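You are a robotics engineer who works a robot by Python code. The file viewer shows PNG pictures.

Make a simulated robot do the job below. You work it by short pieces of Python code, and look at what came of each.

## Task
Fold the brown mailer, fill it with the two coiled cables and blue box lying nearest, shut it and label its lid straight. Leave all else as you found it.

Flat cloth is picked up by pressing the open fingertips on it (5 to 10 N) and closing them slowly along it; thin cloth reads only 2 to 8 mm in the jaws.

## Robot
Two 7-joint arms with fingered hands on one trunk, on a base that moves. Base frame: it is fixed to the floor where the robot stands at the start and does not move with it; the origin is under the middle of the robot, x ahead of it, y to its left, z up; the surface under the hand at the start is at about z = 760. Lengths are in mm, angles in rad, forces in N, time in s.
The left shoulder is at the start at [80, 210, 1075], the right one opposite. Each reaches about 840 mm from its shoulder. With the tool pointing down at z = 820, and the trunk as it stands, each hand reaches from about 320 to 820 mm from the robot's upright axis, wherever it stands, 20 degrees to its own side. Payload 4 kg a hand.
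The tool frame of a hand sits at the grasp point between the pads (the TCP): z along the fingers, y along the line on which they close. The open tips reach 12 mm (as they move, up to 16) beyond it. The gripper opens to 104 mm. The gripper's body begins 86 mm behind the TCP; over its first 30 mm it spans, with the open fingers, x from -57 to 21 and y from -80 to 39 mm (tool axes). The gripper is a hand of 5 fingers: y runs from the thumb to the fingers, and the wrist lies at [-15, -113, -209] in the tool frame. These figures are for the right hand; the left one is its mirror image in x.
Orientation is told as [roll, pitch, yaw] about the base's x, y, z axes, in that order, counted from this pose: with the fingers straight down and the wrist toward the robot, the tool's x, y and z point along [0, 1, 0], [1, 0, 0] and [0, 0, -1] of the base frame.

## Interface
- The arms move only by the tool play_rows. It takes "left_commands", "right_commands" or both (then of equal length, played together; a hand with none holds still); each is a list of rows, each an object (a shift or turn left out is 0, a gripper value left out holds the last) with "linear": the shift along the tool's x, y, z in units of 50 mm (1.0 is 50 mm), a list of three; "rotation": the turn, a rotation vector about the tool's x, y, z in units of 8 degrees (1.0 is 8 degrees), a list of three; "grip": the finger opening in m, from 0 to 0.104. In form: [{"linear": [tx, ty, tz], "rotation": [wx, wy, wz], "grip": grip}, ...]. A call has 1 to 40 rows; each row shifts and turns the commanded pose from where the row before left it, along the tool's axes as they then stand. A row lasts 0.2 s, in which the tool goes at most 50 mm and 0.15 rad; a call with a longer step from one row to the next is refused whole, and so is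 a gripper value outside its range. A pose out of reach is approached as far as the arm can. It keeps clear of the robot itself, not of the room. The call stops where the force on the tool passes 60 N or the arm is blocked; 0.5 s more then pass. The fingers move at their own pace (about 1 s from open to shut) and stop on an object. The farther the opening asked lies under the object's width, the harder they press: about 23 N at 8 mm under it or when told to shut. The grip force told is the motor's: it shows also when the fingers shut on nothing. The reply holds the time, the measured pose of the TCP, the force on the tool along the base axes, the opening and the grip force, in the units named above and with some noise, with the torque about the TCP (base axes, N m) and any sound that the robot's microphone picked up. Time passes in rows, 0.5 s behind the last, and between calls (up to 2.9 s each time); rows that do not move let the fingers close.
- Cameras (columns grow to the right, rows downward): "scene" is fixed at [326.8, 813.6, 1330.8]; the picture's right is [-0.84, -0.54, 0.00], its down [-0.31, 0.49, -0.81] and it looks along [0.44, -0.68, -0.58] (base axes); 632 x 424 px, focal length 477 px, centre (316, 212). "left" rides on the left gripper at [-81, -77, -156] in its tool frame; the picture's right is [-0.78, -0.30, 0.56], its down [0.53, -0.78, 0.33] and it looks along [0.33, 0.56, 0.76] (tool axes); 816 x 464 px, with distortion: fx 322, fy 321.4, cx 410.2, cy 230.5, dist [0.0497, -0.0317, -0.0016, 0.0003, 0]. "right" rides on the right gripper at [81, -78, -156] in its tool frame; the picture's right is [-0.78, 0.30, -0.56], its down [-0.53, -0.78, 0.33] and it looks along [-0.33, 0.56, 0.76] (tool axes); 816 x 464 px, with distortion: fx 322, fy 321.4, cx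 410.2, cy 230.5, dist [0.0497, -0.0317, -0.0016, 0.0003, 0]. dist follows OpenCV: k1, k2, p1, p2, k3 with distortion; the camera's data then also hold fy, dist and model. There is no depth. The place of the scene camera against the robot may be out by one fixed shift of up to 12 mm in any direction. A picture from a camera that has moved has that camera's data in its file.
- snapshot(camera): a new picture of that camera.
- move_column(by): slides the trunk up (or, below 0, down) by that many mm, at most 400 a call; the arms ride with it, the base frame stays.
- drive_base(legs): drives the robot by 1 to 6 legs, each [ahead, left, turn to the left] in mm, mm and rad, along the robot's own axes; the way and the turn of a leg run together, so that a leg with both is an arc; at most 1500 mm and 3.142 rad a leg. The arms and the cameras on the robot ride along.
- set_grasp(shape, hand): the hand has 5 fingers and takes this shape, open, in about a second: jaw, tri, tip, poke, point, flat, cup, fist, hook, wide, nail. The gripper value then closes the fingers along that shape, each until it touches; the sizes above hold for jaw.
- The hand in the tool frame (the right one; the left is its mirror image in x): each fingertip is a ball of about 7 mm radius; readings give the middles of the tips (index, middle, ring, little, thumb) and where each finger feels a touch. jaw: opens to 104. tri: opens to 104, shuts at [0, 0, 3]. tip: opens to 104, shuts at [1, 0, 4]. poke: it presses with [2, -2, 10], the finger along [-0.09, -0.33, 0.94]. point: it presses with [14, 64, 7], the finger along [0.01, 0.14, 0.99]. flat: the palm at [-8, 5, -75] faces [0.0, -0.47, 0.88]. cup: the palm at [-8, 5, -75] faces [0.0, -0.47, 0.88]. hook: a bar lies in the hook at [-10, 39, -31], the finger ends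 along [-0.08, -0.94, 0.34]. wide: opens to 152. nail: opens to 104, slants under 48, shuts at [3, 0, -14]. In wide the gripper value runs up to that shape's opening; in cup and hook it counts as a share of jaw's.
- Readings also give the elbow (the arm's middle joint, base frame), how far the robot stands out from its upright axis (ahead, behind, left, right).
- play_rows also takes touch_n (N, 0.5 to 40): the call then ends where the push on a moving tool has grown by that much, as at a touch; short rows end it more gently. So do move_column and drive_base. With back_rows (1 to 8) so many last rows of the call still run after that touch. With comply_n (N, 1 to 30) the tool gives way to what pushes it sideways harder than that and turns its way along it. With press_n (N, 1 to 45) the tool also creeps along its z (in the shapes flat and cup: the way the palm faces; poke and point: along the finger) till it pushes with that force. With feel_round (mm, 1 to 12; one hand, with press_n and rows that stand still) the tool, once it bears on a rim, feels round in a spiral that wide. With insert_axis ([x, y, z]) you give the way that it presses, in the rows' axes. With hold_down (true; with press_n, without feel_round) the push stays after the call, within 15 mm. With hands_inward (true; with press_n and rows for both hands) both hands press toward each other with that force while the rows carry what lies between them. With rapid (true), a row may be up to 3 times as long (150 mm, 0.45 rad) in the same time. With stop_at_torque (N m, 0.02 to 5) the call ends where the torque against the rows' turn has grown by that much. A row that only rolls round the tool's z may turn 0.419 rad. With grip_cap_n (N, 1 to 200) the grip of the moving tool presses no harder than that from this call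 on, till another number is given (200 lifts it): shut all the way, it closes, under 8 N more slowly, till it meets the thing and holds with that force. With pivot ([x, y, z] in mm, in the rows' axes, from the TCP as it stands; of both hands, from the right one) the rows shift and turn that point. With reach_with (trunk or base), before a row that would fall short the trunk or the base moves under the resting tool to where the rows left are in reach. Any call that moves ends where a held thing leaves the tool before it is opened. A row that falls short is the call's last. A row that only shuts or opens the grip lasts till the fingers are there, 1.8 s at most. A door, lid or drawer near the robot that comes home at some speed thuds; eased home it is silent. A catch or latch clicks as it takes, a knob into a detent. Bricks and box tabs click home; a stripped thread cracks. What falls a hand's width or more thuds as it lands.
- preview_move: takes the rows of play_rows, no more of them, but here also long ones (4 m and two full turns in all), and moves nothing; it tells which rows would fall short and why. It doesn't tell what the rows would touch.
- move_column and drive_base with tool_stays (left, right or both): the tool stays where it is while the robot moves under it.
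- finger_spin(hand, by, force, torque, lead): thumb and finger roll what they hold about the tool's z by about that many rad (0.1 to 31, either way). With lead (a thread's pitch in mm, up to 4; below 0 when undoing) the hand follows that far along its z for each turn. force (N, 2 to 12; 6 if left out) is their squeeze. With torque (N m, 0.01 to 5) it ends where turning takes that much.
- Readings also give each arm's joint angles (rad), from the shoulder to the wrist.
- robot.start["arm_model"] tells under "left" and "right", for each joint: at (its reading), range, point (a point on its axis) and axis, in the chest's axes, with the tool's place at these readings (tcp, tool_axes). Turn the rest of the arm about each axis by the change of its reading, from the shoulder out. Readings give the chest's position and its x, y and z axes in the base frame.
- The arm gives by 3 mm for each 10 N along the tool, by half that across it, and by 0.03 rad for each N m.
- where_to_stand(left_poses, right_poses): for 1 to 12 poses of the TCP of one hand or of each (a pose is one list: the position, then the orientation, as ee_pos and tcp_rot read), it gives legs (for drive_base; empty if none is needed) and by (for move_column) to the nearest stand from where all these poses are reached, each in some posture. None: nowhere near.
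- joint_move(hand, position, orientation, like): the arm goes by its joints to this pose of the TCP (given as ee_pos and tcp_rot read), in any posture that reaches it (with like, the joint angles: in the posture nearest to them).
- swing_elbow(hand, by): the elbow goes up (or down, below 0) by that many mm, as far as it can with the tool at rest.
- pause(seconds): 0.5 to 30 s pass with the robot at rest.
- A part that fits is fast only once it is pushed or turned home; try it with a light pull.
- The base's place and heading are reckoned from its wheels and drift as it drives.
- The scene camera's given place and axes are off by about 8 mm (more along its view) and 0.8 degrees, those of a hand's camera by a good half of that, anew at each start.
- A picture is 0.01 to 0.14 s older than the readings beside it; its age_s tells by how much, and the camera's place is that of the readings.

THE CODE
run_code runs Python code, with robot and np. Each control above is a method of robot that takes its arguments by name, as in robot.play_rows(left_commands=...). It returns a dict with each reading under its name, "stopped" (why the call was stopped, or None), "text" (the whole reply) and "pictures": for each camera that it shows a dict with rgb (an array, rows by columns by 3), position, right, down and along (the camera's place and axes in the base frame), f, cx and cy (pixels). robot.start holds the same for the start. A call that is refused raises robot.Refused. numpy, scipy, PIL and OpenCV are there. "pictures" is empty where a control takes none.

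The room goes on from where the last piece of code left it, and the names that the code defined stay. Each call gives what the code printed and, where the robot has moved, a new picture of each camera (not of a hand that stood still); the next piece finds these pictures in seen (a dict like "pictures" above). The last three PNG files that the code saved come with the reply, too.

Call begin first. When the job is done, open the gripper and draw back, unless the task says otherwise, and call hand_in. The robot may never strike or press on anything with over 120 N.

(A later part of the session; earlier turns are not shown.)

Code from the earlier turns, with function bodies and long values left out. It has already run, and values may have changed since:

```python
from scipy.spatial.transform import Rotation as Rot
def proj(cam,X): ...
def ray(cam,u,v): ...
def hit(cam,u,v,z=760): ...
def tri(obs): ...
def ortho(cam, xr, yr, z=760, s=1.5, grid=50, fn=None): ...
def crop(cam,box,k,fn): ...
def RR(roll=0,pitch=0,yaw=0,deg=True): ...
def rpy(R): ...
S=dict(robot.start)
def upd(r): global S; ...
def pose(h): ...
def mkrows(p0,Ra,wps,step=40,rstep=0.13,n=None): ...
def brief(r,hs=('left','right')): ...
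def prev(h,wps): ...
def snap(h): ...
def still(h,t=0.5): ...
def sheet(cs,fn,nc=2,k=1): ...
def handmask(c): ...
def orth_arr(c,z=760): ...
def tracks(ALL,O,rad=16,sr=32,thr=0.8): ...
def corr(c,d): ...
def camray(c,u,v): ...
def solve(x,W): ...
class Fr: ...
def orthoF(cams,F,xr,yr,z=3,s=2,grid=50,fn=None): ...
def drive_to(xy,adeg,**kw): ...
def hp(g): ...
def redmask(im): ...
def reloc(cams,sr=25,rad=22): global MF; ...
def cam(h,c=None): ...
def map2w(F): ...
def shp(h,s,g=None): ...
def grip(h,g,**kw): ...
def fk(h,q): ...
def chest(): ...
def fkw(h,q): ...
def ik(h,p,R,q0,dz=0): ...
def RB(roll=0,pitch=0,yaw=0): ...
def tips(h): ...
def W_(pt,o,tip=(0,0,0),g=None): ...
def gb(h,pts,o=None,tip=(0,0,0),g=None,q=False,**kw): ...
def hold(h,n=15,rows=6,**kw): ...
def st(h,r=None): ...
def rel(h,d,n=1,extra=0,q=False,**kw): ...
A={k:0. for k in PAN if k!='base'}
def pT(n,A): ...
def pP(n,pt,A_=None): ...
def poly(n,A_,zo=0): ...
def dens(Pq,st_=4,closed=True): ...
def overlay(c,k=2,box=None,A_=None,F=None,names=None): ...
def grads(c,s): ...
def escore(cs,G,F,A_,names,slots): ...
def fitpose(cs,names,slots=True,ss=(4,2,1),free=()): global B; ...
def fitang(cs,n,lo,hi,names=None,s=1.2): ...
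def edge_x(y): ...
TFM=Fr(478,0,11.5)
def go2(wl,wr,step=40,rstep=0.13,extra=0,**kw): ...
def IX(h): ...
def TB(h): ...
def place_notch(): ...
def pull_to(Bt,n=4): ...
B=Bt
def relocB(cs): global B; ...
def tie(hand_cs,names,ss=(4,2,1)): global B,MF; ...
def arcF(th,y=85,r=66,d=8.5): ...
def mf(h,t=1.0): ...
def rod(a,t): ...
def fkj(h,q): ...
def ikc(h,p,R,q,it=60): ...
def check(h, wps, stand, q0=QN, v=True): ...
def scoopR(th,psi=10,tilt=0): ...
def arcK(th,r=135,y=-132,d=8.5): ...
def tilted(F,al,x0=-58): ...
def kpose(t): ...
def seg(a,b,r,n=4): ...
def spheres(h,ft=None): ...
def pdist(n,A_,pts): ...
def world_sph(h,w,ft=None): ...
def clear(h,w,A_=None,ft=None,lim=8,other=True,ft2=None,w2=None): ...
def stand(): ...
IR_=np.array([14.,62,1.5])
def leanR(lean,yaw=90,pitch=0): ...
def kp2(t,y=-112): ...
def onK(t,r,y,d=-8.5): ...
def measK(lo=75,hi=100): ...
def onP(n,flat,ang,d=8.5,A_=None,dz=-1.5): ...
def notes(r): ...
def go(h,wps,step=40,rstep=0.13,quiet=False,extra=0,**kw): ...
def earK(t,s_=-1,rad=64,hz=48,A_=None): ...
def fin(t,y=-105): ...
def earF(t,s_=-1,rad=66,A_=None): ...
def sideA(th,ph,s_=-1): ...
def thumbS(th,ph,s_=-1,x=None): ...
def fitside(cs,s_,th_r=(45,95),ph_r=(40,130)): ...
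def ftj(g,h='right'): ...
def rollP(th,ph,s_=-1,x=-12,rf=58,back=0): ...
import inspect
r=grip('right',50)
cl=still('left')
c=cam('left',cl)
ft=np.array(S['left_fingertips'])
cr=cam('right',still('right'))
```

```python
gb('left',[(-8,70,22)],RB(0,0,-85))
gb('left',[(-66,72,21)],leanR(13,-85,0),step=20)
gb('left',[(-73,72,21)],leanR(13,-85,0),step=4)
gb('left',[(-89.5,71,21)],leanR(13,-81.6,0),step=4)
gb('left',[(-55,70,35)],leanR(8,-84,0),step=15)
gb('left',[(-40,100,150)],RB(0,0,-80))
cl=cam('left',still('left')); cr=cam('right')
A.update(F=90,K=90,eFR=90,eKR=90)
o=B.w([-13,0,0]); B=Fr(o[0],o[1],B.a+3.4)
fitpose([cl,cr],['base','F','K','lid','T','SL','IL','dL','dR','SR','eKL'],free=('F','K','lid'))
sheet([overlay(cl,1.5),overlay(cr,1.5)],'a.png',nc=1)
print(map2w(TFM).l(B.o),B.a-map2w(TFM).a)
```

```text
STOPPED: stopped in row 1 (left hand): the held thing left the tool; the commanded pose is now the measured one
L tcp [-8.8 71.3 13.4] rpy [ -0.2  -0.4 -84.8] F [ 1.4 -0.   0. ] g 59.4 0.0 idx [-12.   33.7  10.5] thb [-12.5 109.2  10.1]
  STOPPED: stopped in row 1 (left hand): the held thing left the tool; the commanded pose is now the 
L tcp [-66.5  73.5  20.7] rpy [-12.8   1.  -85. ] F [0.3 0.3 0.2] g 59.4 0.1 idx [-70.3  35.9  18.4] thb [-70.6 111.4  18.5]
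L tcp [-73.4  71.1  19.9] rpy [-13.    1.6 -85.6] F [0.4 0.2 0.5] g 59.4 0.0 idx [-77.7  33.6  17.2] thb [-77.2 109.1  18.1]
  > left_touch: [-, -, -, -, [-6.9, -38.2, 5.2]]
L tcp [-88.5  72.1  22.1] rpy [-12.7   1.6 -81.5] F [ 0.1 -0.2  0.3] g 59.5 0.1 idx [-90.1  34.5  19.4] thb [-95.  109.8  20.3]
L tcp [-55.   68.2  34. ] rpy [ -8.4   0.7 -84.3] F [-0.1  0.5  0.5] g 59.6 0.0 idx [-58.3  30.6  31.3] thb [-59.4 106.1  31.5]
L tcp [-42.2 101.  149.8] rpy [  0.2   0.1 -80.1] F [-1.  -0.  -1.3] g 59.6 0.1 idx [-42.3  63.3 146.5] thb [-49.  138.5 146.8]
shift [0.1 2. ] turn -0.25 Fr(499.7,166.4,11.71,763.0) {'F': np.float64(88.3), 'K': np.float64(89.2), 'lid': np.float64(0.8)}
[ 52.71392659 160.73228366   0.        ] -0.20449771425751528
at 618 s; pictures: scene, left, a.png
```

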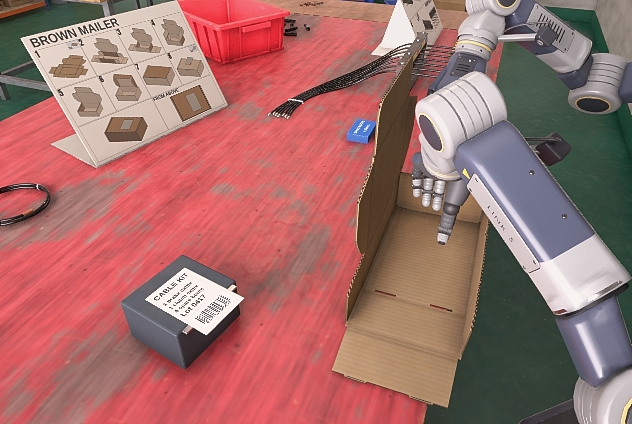

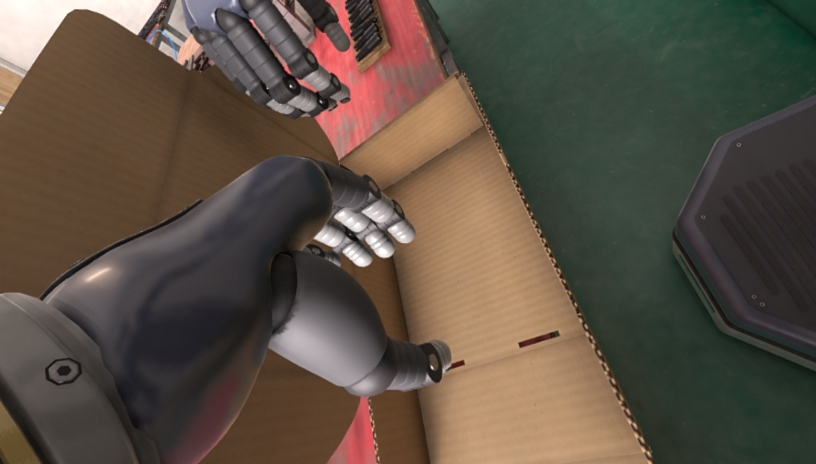

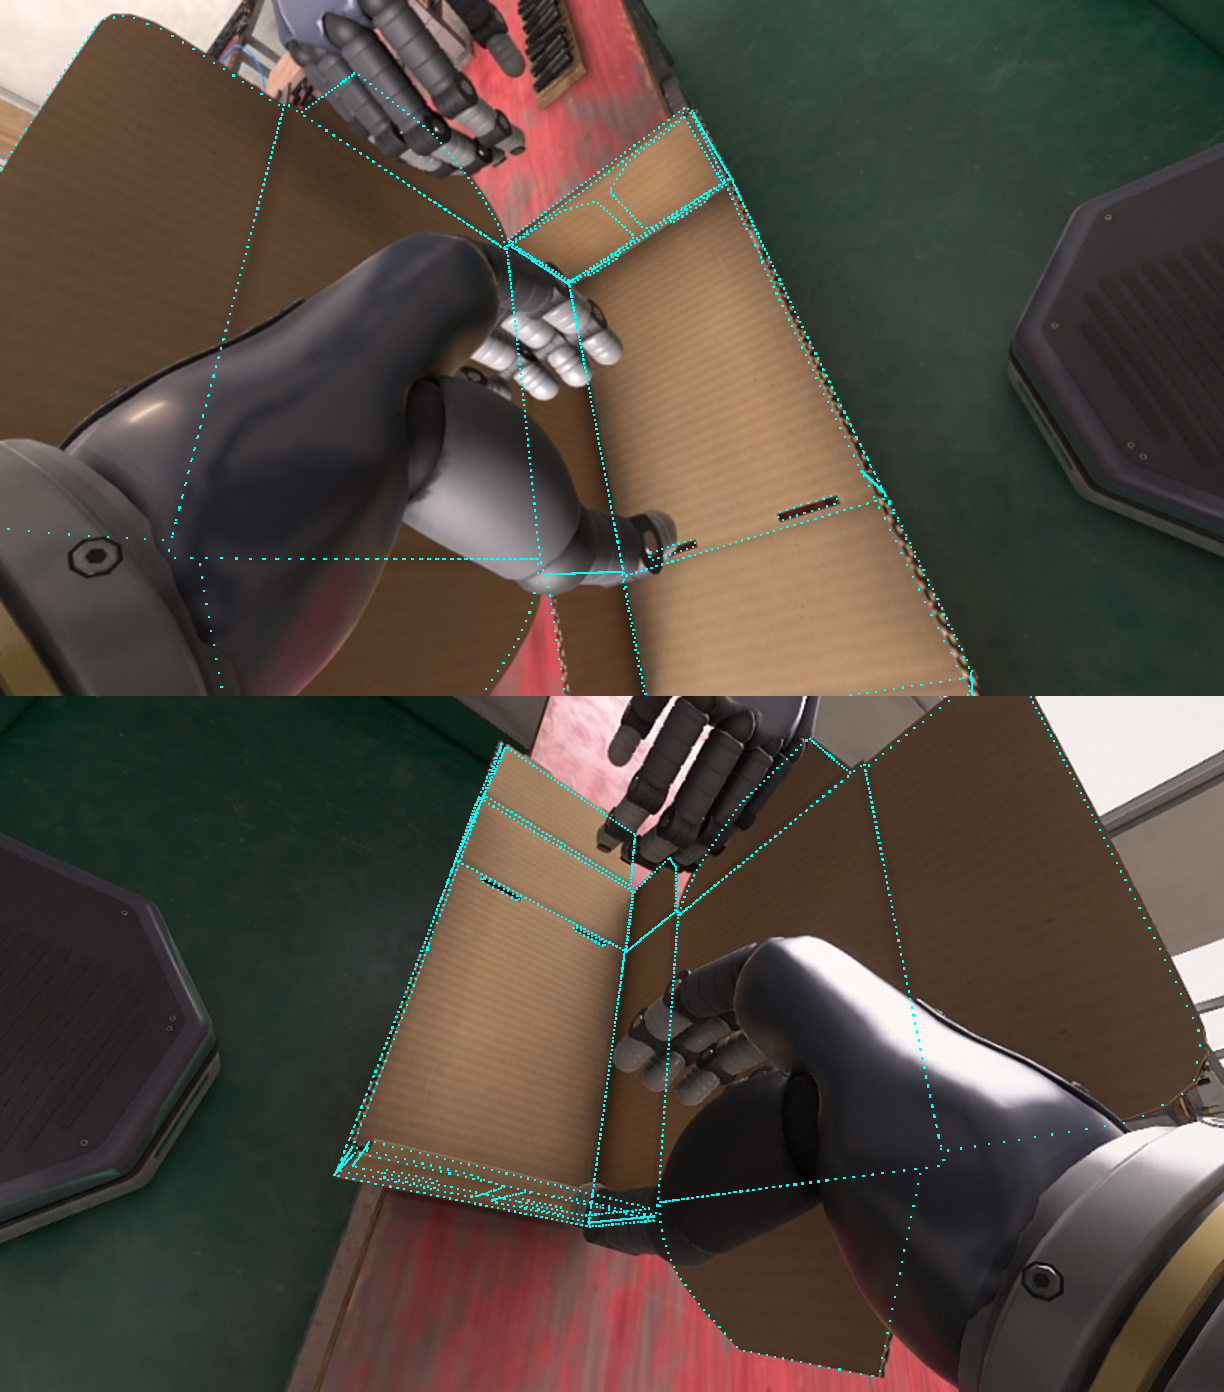

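```python
print(stand()); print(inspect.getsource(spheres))
ftR=ftj(60,'right')
for y in (-60,-45,-30,0): print(y,clear('right',W_((-8,y,12),(0,0,85)),ft=ftR,other=False))
for sd in [stand(),(-550,0,0,1123)]:
    print('stand',sd)
    print('K');check('left',[earK(t,1) for t in (0,40,90,130)],sd,q0=np.array(S['left_joint angles']))
    print('F');check('left',[earF(t,1) for t in (0,40,90,130)],sd,q0=np.array(S['left_joint angles']))
    print('hold');check('right',[W_((-8,-40,12),(0,0,85))],sd,q0=np.array(S['right_joint angles']))
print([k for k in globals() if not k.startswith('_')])
```

```text
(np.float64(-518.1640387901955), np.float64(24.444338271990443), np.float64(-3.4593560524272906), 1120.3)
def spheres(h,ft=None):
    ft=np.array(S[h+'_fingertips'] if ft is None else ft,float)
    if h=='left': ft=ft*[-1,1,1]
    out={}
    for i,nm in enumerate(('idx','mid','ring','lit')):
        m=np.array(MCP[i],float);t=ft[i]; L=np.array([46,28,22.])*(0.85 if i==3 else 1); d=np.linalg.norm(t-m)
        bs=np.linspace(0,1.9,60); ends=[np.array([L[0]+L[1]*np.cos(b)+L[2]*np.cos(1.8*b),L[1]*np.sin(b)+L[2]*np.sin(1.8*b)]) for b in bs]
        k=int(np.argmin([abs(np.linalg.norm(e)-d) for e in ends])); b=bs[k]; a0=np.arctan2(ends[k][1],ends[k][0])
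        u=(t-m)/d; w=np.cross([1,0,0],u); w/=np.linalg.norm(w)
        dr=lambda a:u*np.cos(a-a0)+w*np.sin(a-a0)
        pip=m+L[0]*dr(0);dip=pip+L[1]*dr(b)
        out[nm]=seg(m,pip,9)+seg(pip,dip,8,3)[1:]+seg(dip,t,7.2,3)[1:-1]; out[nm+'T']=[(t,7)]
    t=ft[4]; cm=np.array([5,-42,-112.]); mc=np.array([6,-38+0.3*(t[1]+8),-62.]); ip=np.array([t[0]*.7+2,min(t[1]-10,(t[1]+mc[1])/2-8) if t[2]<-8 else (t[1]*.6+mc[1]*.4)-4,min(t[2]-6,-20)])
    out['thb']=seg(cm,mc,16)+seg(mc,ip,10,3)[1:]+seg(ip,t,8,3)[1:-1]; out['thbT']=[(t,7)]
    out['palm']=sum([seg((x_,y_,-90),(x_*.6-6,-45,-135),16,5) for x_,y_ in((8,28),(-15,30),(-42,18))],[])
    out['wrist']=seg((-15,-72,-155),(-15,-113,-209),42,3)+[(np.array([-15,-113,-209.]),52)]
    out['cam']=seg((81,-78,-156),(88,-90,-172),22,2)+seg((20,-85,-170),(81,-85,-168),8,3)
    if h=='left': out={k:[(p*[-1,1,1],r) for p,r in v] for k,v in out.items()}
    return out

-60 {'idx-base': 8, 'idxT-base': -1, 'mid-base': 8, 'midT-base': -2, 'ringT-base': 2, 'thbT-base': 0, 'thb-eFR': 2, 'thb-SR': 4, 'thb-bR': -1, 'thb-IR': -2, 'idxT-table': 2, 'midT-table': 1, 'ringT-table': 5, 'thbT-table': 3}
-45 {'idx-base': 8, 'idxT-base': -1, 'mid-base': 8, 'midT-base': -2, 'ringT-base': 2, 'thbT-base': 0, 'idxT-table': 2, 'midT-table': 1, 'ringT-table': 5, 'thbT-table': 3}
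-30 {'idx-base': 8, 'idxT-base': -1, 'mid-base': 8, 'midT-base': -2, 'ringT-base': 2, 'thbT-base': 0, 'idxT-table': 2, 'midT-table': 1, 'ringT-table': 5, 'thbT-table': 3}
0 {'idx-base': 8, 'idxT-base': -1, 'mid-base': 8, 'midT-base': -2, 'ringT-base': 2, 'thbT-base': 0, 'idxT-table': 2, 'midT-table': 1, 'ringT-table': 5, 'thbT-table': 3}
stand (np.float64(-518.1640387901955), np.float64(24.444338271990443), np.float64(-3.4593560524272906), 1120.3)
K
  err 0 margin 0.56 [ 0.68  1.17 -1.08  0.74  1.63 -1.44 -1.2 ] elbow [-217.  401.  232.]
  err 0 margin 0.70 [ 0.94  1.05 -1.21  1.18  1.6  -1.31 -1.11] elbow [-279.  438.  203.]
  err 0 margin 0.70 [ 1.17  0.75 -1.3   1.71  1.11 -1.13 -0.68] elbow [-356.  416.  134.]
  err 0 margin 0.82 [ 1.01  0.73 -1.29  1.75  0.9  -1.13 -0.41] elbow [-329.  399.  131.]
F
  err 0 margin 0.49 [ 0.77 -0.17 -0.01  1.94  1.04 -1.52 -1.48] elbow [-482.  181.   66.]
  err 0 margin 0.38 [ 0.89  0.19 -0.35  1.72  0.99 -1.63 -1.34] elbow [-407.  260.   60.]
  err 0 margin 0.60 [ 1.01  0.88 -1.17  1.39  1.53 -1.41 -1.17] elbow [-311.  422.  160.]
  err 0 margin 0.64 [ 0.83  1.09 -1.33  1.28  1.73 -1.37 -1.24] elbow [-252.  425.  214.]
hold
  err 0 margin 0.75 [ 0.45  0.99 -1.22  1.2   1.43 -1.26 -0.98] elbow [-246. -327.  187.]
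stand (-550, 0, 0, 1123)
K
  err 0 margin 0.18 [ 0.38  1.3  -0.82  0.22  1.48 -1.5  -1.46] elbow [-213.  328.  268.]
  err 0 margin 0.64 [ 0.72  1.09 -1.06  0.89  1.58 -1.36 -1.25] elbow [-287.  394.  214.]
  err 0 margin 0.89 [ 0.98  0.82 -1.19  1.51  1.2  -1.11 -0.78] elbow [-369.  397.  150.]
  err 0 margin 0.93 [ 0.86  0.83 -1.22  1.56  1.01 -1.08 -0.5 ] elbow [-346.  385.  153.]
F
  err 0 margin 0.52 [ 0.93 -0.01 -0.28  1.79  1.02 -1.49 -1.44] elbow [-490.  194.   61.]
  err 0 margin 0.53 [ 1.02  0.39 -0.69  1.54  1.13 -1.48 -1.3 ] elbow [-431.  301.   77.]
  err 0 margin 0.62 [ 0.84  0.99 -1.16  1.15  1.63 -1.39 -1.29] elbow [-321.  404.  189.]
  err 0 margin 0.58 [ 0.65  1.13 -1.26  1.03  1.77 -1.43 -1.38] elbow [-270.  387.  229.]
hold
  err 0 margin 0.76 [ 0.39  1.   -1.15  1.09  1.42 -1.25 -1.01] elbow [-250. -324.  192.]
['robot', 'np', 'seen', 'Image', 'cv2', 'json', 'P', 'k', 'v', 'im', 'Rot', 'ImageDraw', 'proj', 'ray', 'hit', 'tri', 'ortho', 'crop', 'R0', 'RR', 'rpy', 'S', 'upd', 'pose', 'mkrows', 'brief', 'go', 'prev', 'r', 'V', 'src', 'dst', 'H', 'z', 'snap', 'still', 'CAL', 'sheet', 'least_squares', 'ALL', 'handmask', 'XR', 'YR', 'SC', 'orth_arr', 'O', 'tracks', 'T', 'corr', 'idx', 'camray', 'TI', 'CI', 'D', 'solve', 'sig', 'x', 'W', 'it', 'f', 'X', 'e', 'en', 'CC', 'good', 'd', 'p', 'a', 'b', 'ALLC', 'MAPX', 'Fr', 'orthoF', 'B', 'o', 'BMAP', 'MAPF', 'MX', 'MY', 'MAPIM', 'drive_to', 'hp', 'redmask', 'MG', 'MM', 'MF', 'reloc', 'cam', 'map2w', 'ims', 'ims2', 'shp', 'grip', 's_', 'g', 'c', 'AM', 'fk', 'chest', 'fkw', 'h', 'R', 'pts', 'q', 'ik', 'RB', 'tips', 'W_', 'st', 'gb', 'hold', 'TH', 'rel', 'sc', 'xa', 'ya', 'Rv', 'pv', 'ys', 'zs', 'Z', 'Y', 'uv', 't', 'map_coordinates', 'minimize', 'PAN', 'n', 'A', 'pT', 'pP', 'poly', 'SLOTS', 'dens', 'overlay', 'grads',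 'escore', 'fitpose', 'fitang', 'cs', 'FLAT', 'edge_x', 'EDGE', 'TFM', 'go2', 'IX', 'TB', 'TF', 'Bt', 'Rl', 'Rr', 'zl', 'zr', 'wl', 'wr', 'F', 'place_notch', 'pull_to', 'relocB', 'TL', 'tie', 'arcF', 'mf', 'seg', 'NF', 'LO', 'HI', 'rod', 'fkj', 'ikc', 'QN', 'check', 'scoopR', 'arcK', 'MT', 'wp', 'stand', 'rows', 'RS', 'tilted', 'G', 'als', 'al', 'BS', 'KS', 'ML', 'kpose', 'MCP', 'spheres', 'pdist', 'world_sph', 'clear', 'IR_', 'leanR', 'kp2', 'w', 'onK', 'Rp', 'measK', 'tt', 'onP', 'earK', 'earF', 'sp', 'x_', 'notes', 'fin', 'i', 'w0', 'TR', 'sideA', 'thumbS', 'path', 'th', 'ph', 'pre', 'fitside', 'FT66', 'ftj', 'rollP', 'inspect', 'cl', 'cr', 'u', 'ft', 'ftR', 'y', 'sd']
at 618 s; pictures: none, as the robot has not moved
```

```python
drive_to(B.w([-528,15,0])[:2],B.a)
cl=cam('left',still('left')); cr=cam('right')
NM=['base','F','K','lid','T','SL','IL','dL','dR','SR','eKL']
fitpose([cl,cr],NM,free=('F','K','lid'))
print(stand())
gb('left',[(-40,200,170)],RB(0,0,-70))
shp('left','point')
grip('right',60)
gb('right',[(-8,-40,120),(-8,-40,22)],RB(0,0,85))
gb('right',[(-8,-40,8)],RB(0,0,85),step=4,touch_n=4)
hold('right',22)
ftP=np.array(S['left_fingertips'])
for t in (-8,0,20,40,70,90,110,128):
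    print(t,'K',clear('left',earK(t,1),{'eKL':max(t,0)},ft=ftP,lim=4))
for t in (-8,0,20,40,70,90,110,128):
    print(t,'F',clear('left',earF(t,1),{'eKL':87,'eFL':max(t,0)},ft=ftP,lim=4))
```

```text
[-18.0, 73.4, 0.207] None
shift [ 0.7 -0.4] turn -0.02 Fr(500.6,166.2,11.69,763.0) {'F': np.float64(88.8), 'K': np.float64(89.2), 'lid': np.float64(1.2)}
(np.float64(-526.2326916681008), np.float64(15.009217260053196), np.float64(0.16592658592228915), 1120.2)
L tcp [-39.9 200.  170.2] rpy [  0.1  -0.2 -69.8] F [0.  0.6 0. ] g 59.6 0.0 idx [-33.4 162.9 167.1] thb [-53.2 235.7 167. ]
left point None [[-13.9, 63.8, 0.0], [9.0, -8.2, -51.9], [24.9, -10.1, -59.7], [36.1, -9.3, -62.4], [-18.9, 34.2, -26.6]] 0.0
R tcp [ -6.8 -40.1  23. ] rpy [-0.1  0.1 84.8] F [ 0.9 -1.1 -0.3] g 60.0 0.1 idx [-9.6 -2.8 18.5] thb [ -9.5 -77.2  19.7]
R tcp [ -7.8 -39.6  11.2] rpy [-0.1  0.1 84.8] F [-0.4  0.1  0.6] g 60.1 0.0 idx [-10.7  -2.3   6.7] thb [-10.5 -76.7   7.9]
  STOPPED: stopped in row 4 (right hand): the force on the tool changed by as much as was asked; the 
R tcp [ -6.  -38.7  10.2] rpy [-0.1 -0.2 84.8] F [-1.3 -0.5 21.4] g 59.5 0.0 idx [-9.  -2.1  6.2] thb [ -8.7 -75.8   6.7]
  > right_mean force: [-0.5, -0.73, 17.73]
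  > right_still pressing with: 22
  > right_touch: [[10.0, 38.3, 12.4], [-7.5, 35.3, 11.5], -, -, [4.3, -43.2, 11.5]]
-8 K {}
0 K {'idx-eKL': 2, 'idxT-eKL': 0}
20 K {'idx-eKL': 1, 'idxT-eKL': 0}
40 K {'idx-eKL': -2, 'idxT-eKL': -1}
70 K {'idx-eKL': -4, 'idxT-eKL': -1}
90 K {'idx-eKL': -4, 'idxT-eKL': -1}
110 K {'idx-eKL': -3, 'idxT-eKL': -1}
128 K {'idx-eKL': -3, 'idxT-eKL': -1}
-8 F {}
0 F {'idx-eFL': 2, 'idxT-eFL': 0}
20 F {'idx-eFL': 1, 'idxT-eFL': 0}
40 F {'idx-eFL': 0, 'idxT-eFL': 0}
70 F {'idx-eFL': -2, 'idxT-eFL': -1}
90 F {'idx-eFL': -3, 'idxT-eFL': -1}
110 F {'idx-eFL': -2, 'idxT-eFL': -1}
128 F {'idx-eFL': -2, 'idxT-eFL': -1}
at 628 s; pictures: scene, right, left
```

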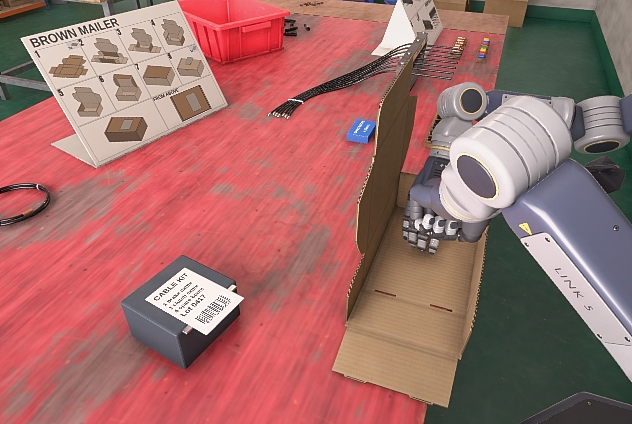

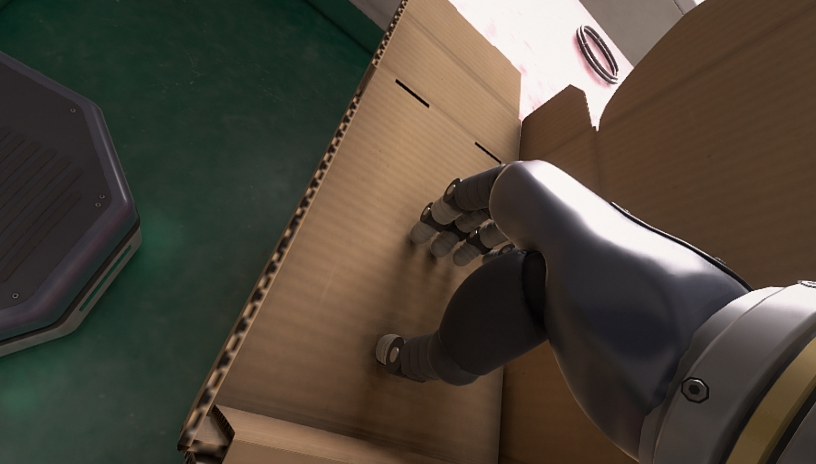

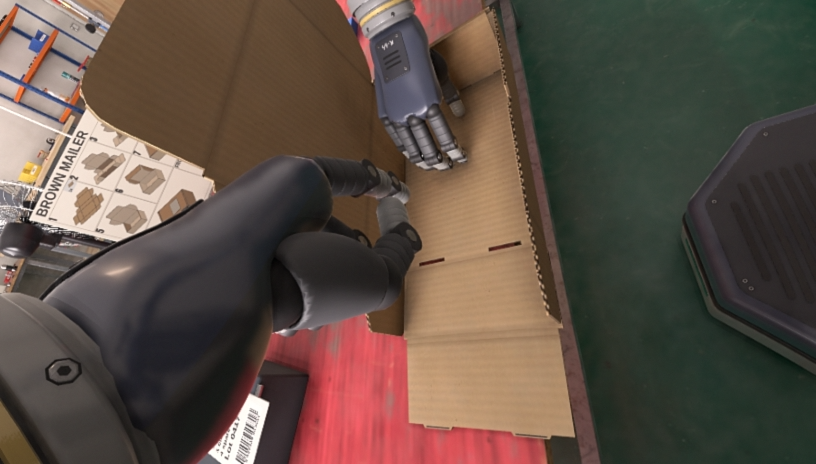

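```python
IL_=IR_*[-1,1,1]
def interp(w0,w1,n=5):
    rv=Rot.from_matrix(w0[1].T@w1[1]).as_rotvec()
    return [(w0[0]+(w1[0]-w0[0])*t,w0[1]@Rot.from_rotvec(rv*t).as_matrix(),None) for t in np.linspace(0,1,n+1)[1:]]
def pathclear(h,wps,A_=None,ft=None,lim=6,n=5,**kw):
    w0=pose(h)
    for i,w in enumerate(wps):
        res={}
        for u in interp(w0,w,n):
            for k,v in clear(h,u,A_,ft,lim,**kw).items(): res[k]=min(res.get(k,99),v)
        print(i,res); w0=w
R_=earK(-8,1)[1]
ap=[W_((10,240,120),R_,IL_),W_((110,245,60),R_,IL_),W_((112,195,48),R_,IL_),earK(-6,1)]
pathclear('left',ap,ft=ftP)
r=prev('left',ap+[earK(t,1) for t in (0,20,40,60,80,100,115,128)])
```

```text
0 {}
1 {}
2 {}
3 {}
every row is in reach
left fingertips at the last pose, as now bent (base frame): [[512.0, 262.0, 815.0], [463.0, 323.0, 866.0], [469.0, 337.0, 873.0], [476.0, 346.0, 878.0], [481.0, 280.0, 837.0]]
at 628 s; pictures: scene
```

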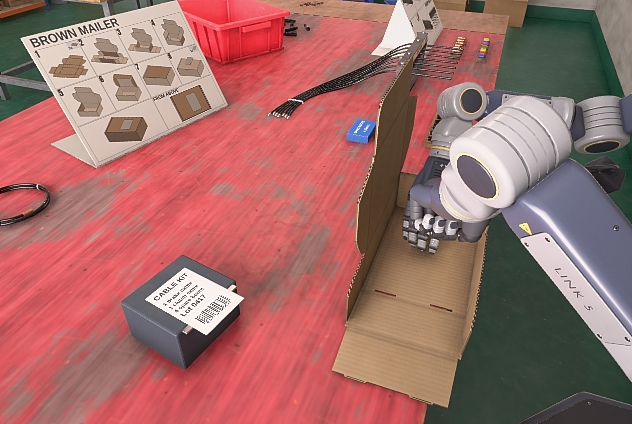

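```python
r=go('left',ap,step=30); st('left',r)
r=go('left',[earK(t,1) for t in (0,10,20,30,45)],step=8,rstep=0.08); st('left',r)
cr=cam('right'); fitang([cr],'eKL',20,70); overlay(cr,3,(380,0,816,260)).save('a.png')
```

```text
L tcp [ 92.9 251.2  46.7] rpy [ -7.6  -2.3 -69.3] F [-0.   0.3  0.1] g 0.0 0.1 idx [101.9 187.3  51.3] thb [ 91.8 217.7  77.3]
L tcp [ 36.5 239.6  43.4] rpy [  1.1  -5.3 -68.6] F [ 0.6 -0.4  1.1] g 0.0 0.1 idx [ 45.4 177.   49. ] thb [ 31.3 205.9  73.4]
  > left_touch: [[-19.1, 66.1, -1.5], -, -, -, -]
eKL 46.0 score 33.6 med 11.5
at 634 s; pictures: scene, left, a.png
```

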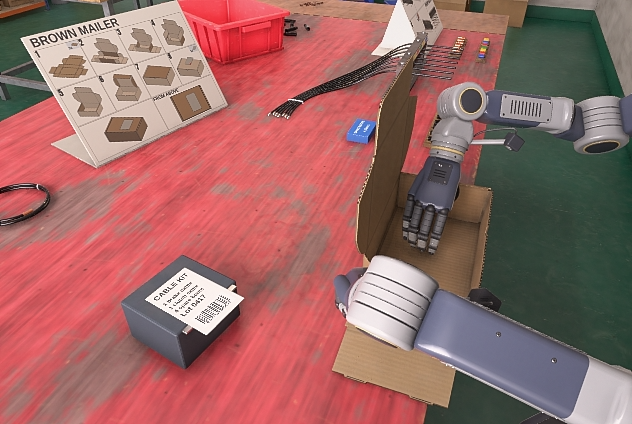

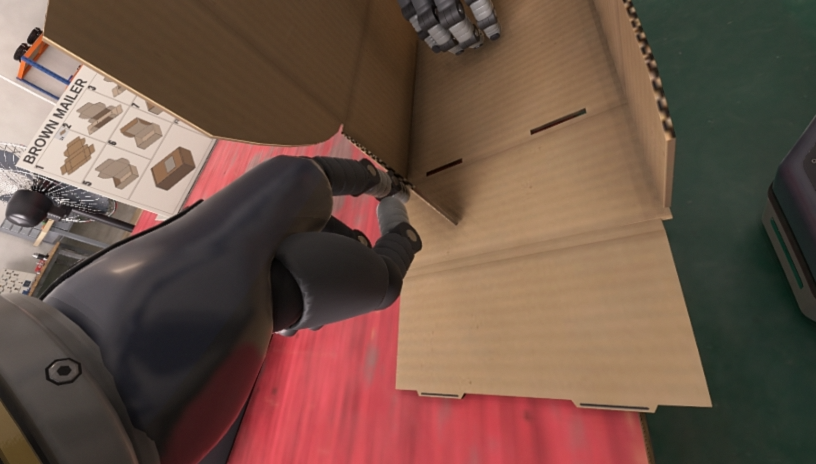

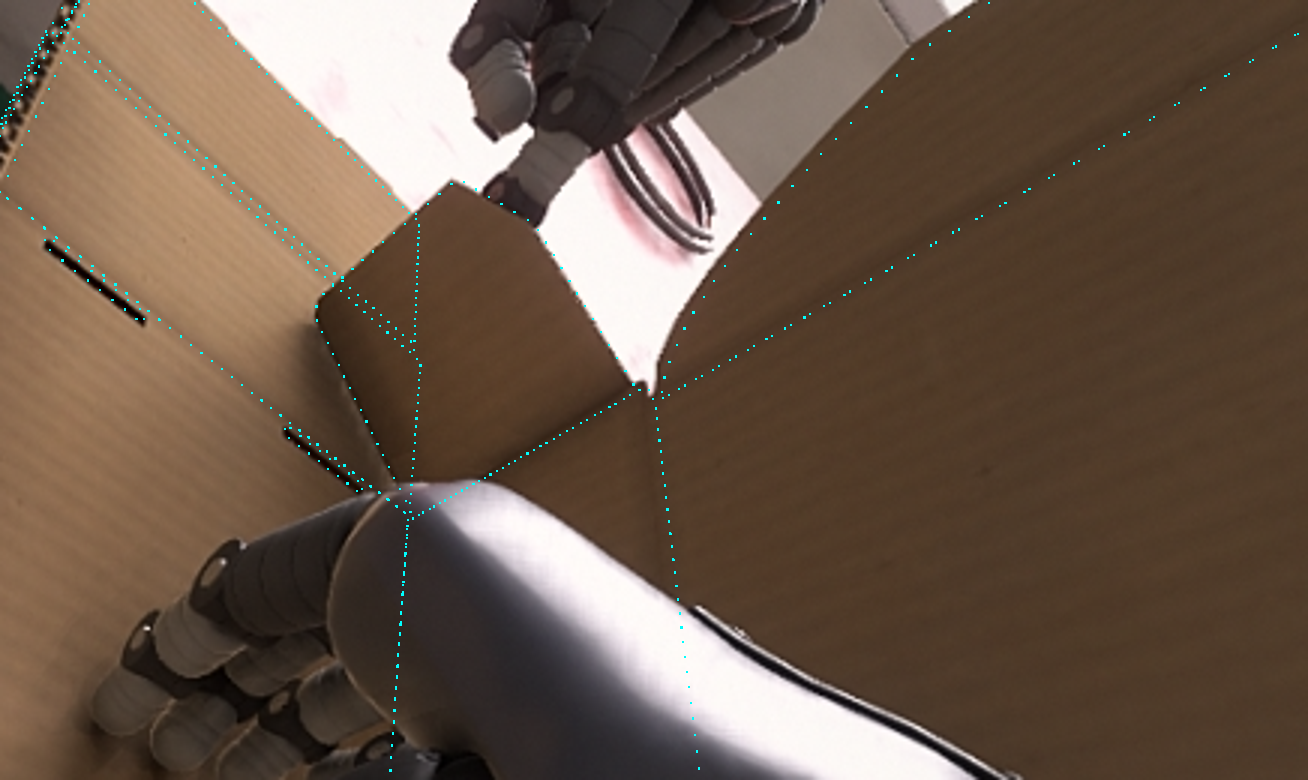

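```python
r=go('left',[earK(t,1) for t in (55,70,85,100,110,120,128)],step=8,rstep=0.08,extra=2); st('left',r)
cr=cam('right'); fitang([cr],'eKL',100,140)
r=go('left',[earK(t,1) for t in (115,100,85,72)],step=10,rstep=0.1); st('left',r)
cr=cam('right'); cl=cam('left'); fitang([cr,cl],'eKL',70,110); overlay(cr,3,(380,0,816,260)).save('a.png')
R_=earF(-8,1)[1]
ap=[W_((0,175,60),earK(72,1)[1],IL_),W_((-50,245,105),R_,IL_),W_((-108,245,60),R_,IL_),W_((-112,195,20),R_,IL_),earF(-6,1)]
pathclear('left',ap,ft=ftP)
r=prev('left',ap+[earF(t,1) for t in (0,20,40,60,80,100,115,128)])
```

```text
L tcp [  0.8 148.6  44.6] rpy [  7.7  -7.  -51.2] F [-0.3 -0.6 -0.2] g 96.0 0.1 idx [27.6 92.3 49. ] thb [  3.2 113.4  73.2]
  > left_mean force: [-0.23, 0.76, 0.29]
  > left_touch: [[-11.0, 67.6, 6.0], -, -, -, -]
eKL 128.0 score 27.4 med 11.9
L tcp [  9.8 214.9  44.2] rpy [  5.5  -7.2 -61.4] F [0.7 0.9 0.5] g 0.0 0.1 idx [ 28.3 154.1  50.4] thb [  6.8 180.5  73.7]
eKL 88.5 score 54.7 med 23.1
0 {}
1 {}
2 {}
3 {}
4 {}
every row is in reach
left fingertips at the last pose, as now bent (base frame): [[456.0, 250.0, 815.0], [466.0, 326.0, 867.0], [481.0, 332.0, 871.0], [493.0, 334.0, 874.0], [446.0, 282.0, 839.0]]
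at 641 s; pictures: scene, left, a.png
```

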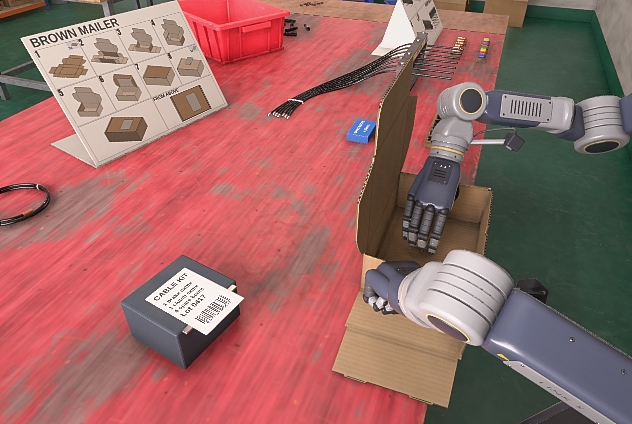

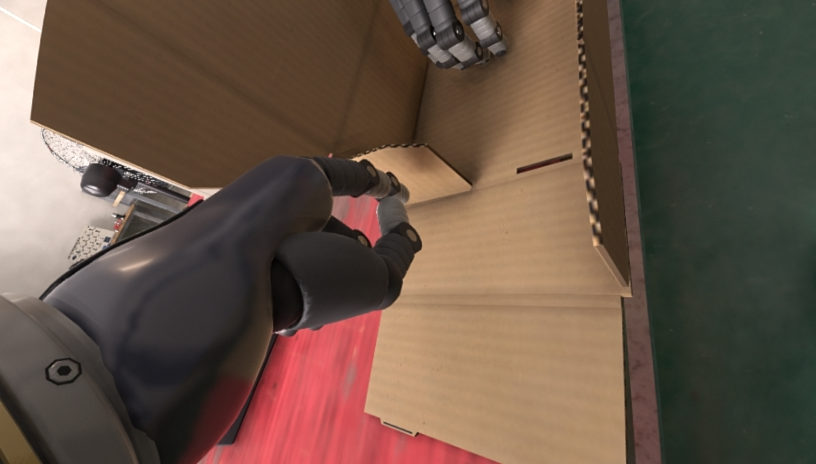

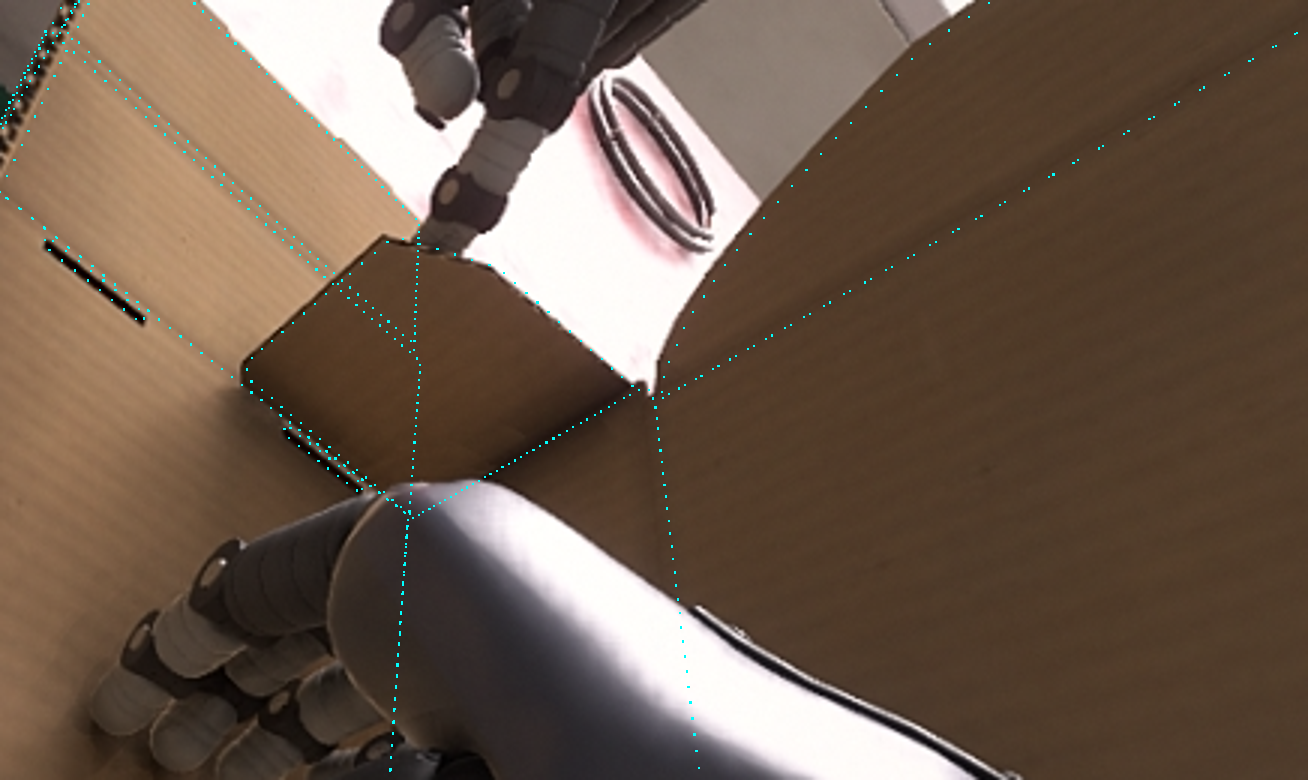

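```python
r=go('left',ap,step=30); st('left',r)
r=go('left',[earF(t,1) for t in (0,10,20,30,45,60)],step=8,rstep=0.08); st('left',r)
cr=cam('right'); fitang([cr],'eFL',30,80)
if abs(A['eFL']-60)<8:
    r=go('left',[earF(t,1) for t in (70,85,100,110,120,127)],step=8,rstep=0.08,extra=2); st('left',r)
    cr=cam('right'); fitang([cr],'eFL',100,140)
    r=go('left',[earF(t,1) for t in (115,100,85,72)],step=10,rstep=0.1); st('left',r)
    cr=cam('right'); cl=cam('left'); fitang([cr,cl],'eFL',70,110)
overlay(cr,3,(300,0,736,260)).save('a.png')
```

```text
L tcp [-129.2  239.5   -3.9] rpy [  9.3 -23.2 -47.6] F [-1.  -0.5  0. ] g 0.0 0.1 idx [-99.2 187.8  18.4] thb [-131.1  210.7   31.2]
L tcp [-42.8 228.7  19.6] rpy [  4.5 -13.2 -67.8] F [-0.7  1.5  0. ] g 96.0 0.1 idx [-31.7 167.1  32.5] thb [-50.5 198.1  52.3]
  > left_touch: [[-9.6, 68.6, 4.9], -, -, -, -]
eFL 60.5 score 24.6 med 5.6
L tcp [-12.3 154.5  47.8] rpy [  0.3  -5.4 -92.6] F [0.8 0.6 0.3] g 96.0 0.2 idx [-28.5  93.3  53.1] thb [-30.4 125.9  78. ]
  > left_mean force: [0.41, 0.91, 0.11]
  > left_touch: [[-17.9, 68.5, 4.9], -, -, -, -]
eFL 123.5 score 33.0 med 11.8
L tcp [-28.8 215.1  27.3] rpy [  3.2 -11.5 -72.5] F [-0.1  0.3  0.2] g 0.0 0.0 idx [-23.2 152.1  39. ] thb [-38.2 184.6  59.6]
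eFL 93.5 score 29.7 med 22.8
at 652 s; pictures: scene, left, a.png
```

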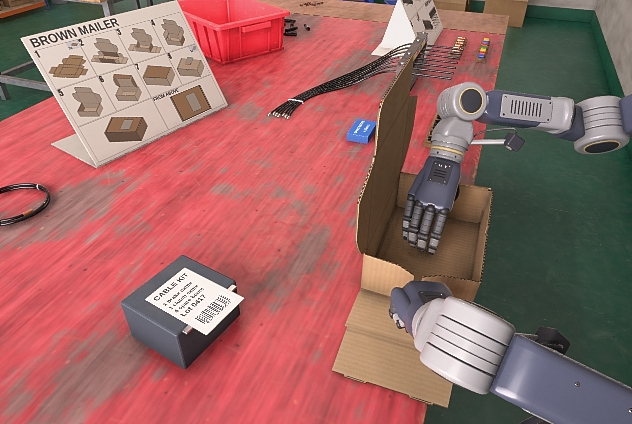

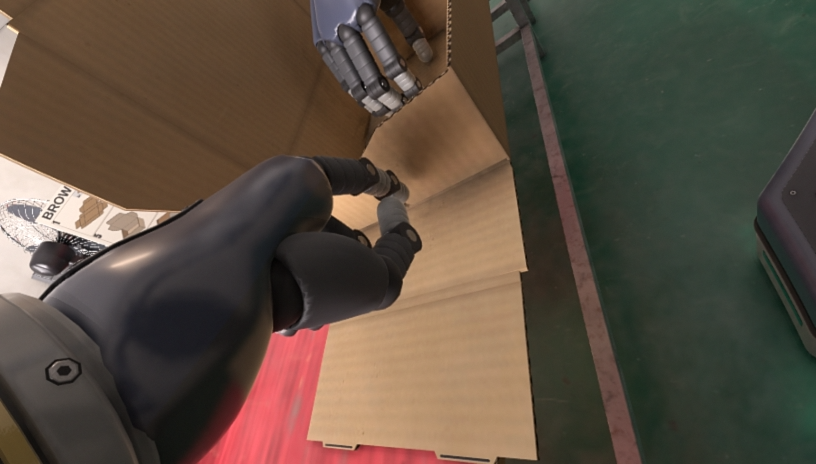

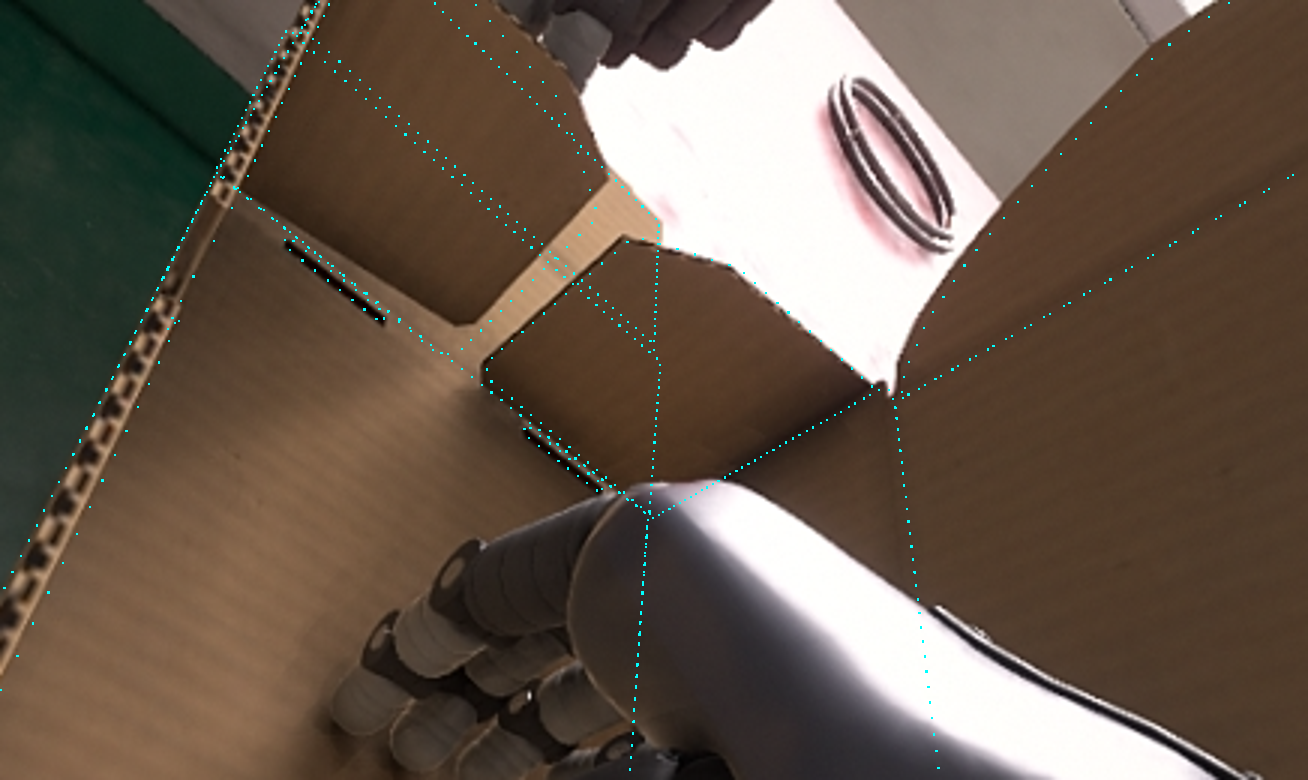

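```python
fitang([cr],'eFL',70,90)
r=go('left',[earF(t,1) for t in (85,100,115,125,132)],step=8,rstep=0.08,extra=2); st('left',r)
r=go('left',[earF(t,1) for t in (115,100,85,72)],step=10,rstep=0.1)
cr=cam('right'); fitang([cr],'eFL',75,100)
gb('left',[(-40,260,130)],RB(0,-10,-70))
shp('left','nail',46)
TR=TB('left'); ftN=np.array(S['left_fingertips']); print(TR)
Bo=Fr(513.0,166.4,8.56)
for nm in ('path','pre','w0'):
    v=globals()[nm]
    try:
        for w in (v if isinstance(v,list) else [v]):
            print(nm, (Bo.l(w[0]).round(),np.degrees(rpy(Bo.R.T@w[1])).round(),w[2]) if isinstance(w[0],np.ndarray) else w)
    except Exception as e: print(nm,e)
for th,ph in [(0,0),(5,0),(15,0),(30,0),(50,0),(70,0),(90,0),(90,30),(90,60),(90,98)]:
    print(th,ph,clear('left',thumbS(th,ph,1),sideA(th,ph,1),ft=ftN,lim=5))
cl=cam('left'); overlay(cl,2).save('a.png')
```

```text
eFL 83.0 score 22.8 med 13.9
L tcp [-12.9 149.1  45.8] rpy [  0.1  -4.8 -94.4] F [ 0.3  0.9 -0.2] g 95.9 0.1 idx [-30.8  88.4  51.1] thb [-31.8 120.7  75.8]
  > left_mean force: [-0.06, 0.52, 0.32]
  > left_touch: [[-18.0, 68.0, 6.0], -, -, -, -]
eFL 88.0 score 24.2 med 15.8
L tcp [-39.3 260.3 131.8] rpy [  0.3 -10.1 -70.2] F [ 0.9 -0.2 -0.3] g 0.1 0.0 idx [-30.4 196.9 143. ] thb [-46.  229.3 164.3]
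left nail 46 [[-1.2, 28.8, -14.1], [9.8, -4.6, -48.0], [24.9, -7.8, -54.6], [37.1, -7.7, -62.3], [-0.4, -29.7, -14.2]] 44.8
[ -0.4 -29.7 -14.2]
path (59, 52)
path (70, 52)
path (80, 52)
path (90, 52)
path (90, 66)
path (90, 80)
path (90, 95)
path (90, 108)
path (90, 120)
path (90, 133)
path (90, 145)
path (90, 156)
path (90, 166)
path (90, 174)
pre tuple index out of range
w0 (array([ -13., -206.,  118.]), array([  0., -33.,  88.]), 66)
0 0 {'thb-IL': 2, 'thbT-IL': 2}
5 0 {'thb-IL': 2, 'thbT-IL': 1}
15 0 {'thb-IL': 3, 'thbT-IL': 1}
30 0 {'thb-IL': 4, 'thbT-IL': 1}
50 0 {'thbT-IL': 1}
70 0 {'thbT-IL': 1}
90 0 {'thbT-IL': 0}
90 30 {'thbT-IL': -1}
90 60 {'thb-IL': 5, 'thbT-IL': -1, 'OTHER idx-palm': 0}
90 98 {'thb-IL': 1, 'thbT-IL': -1, 'OTHER mid-palm': -15}
at 661 s; pictures: scene, left, a.png
```

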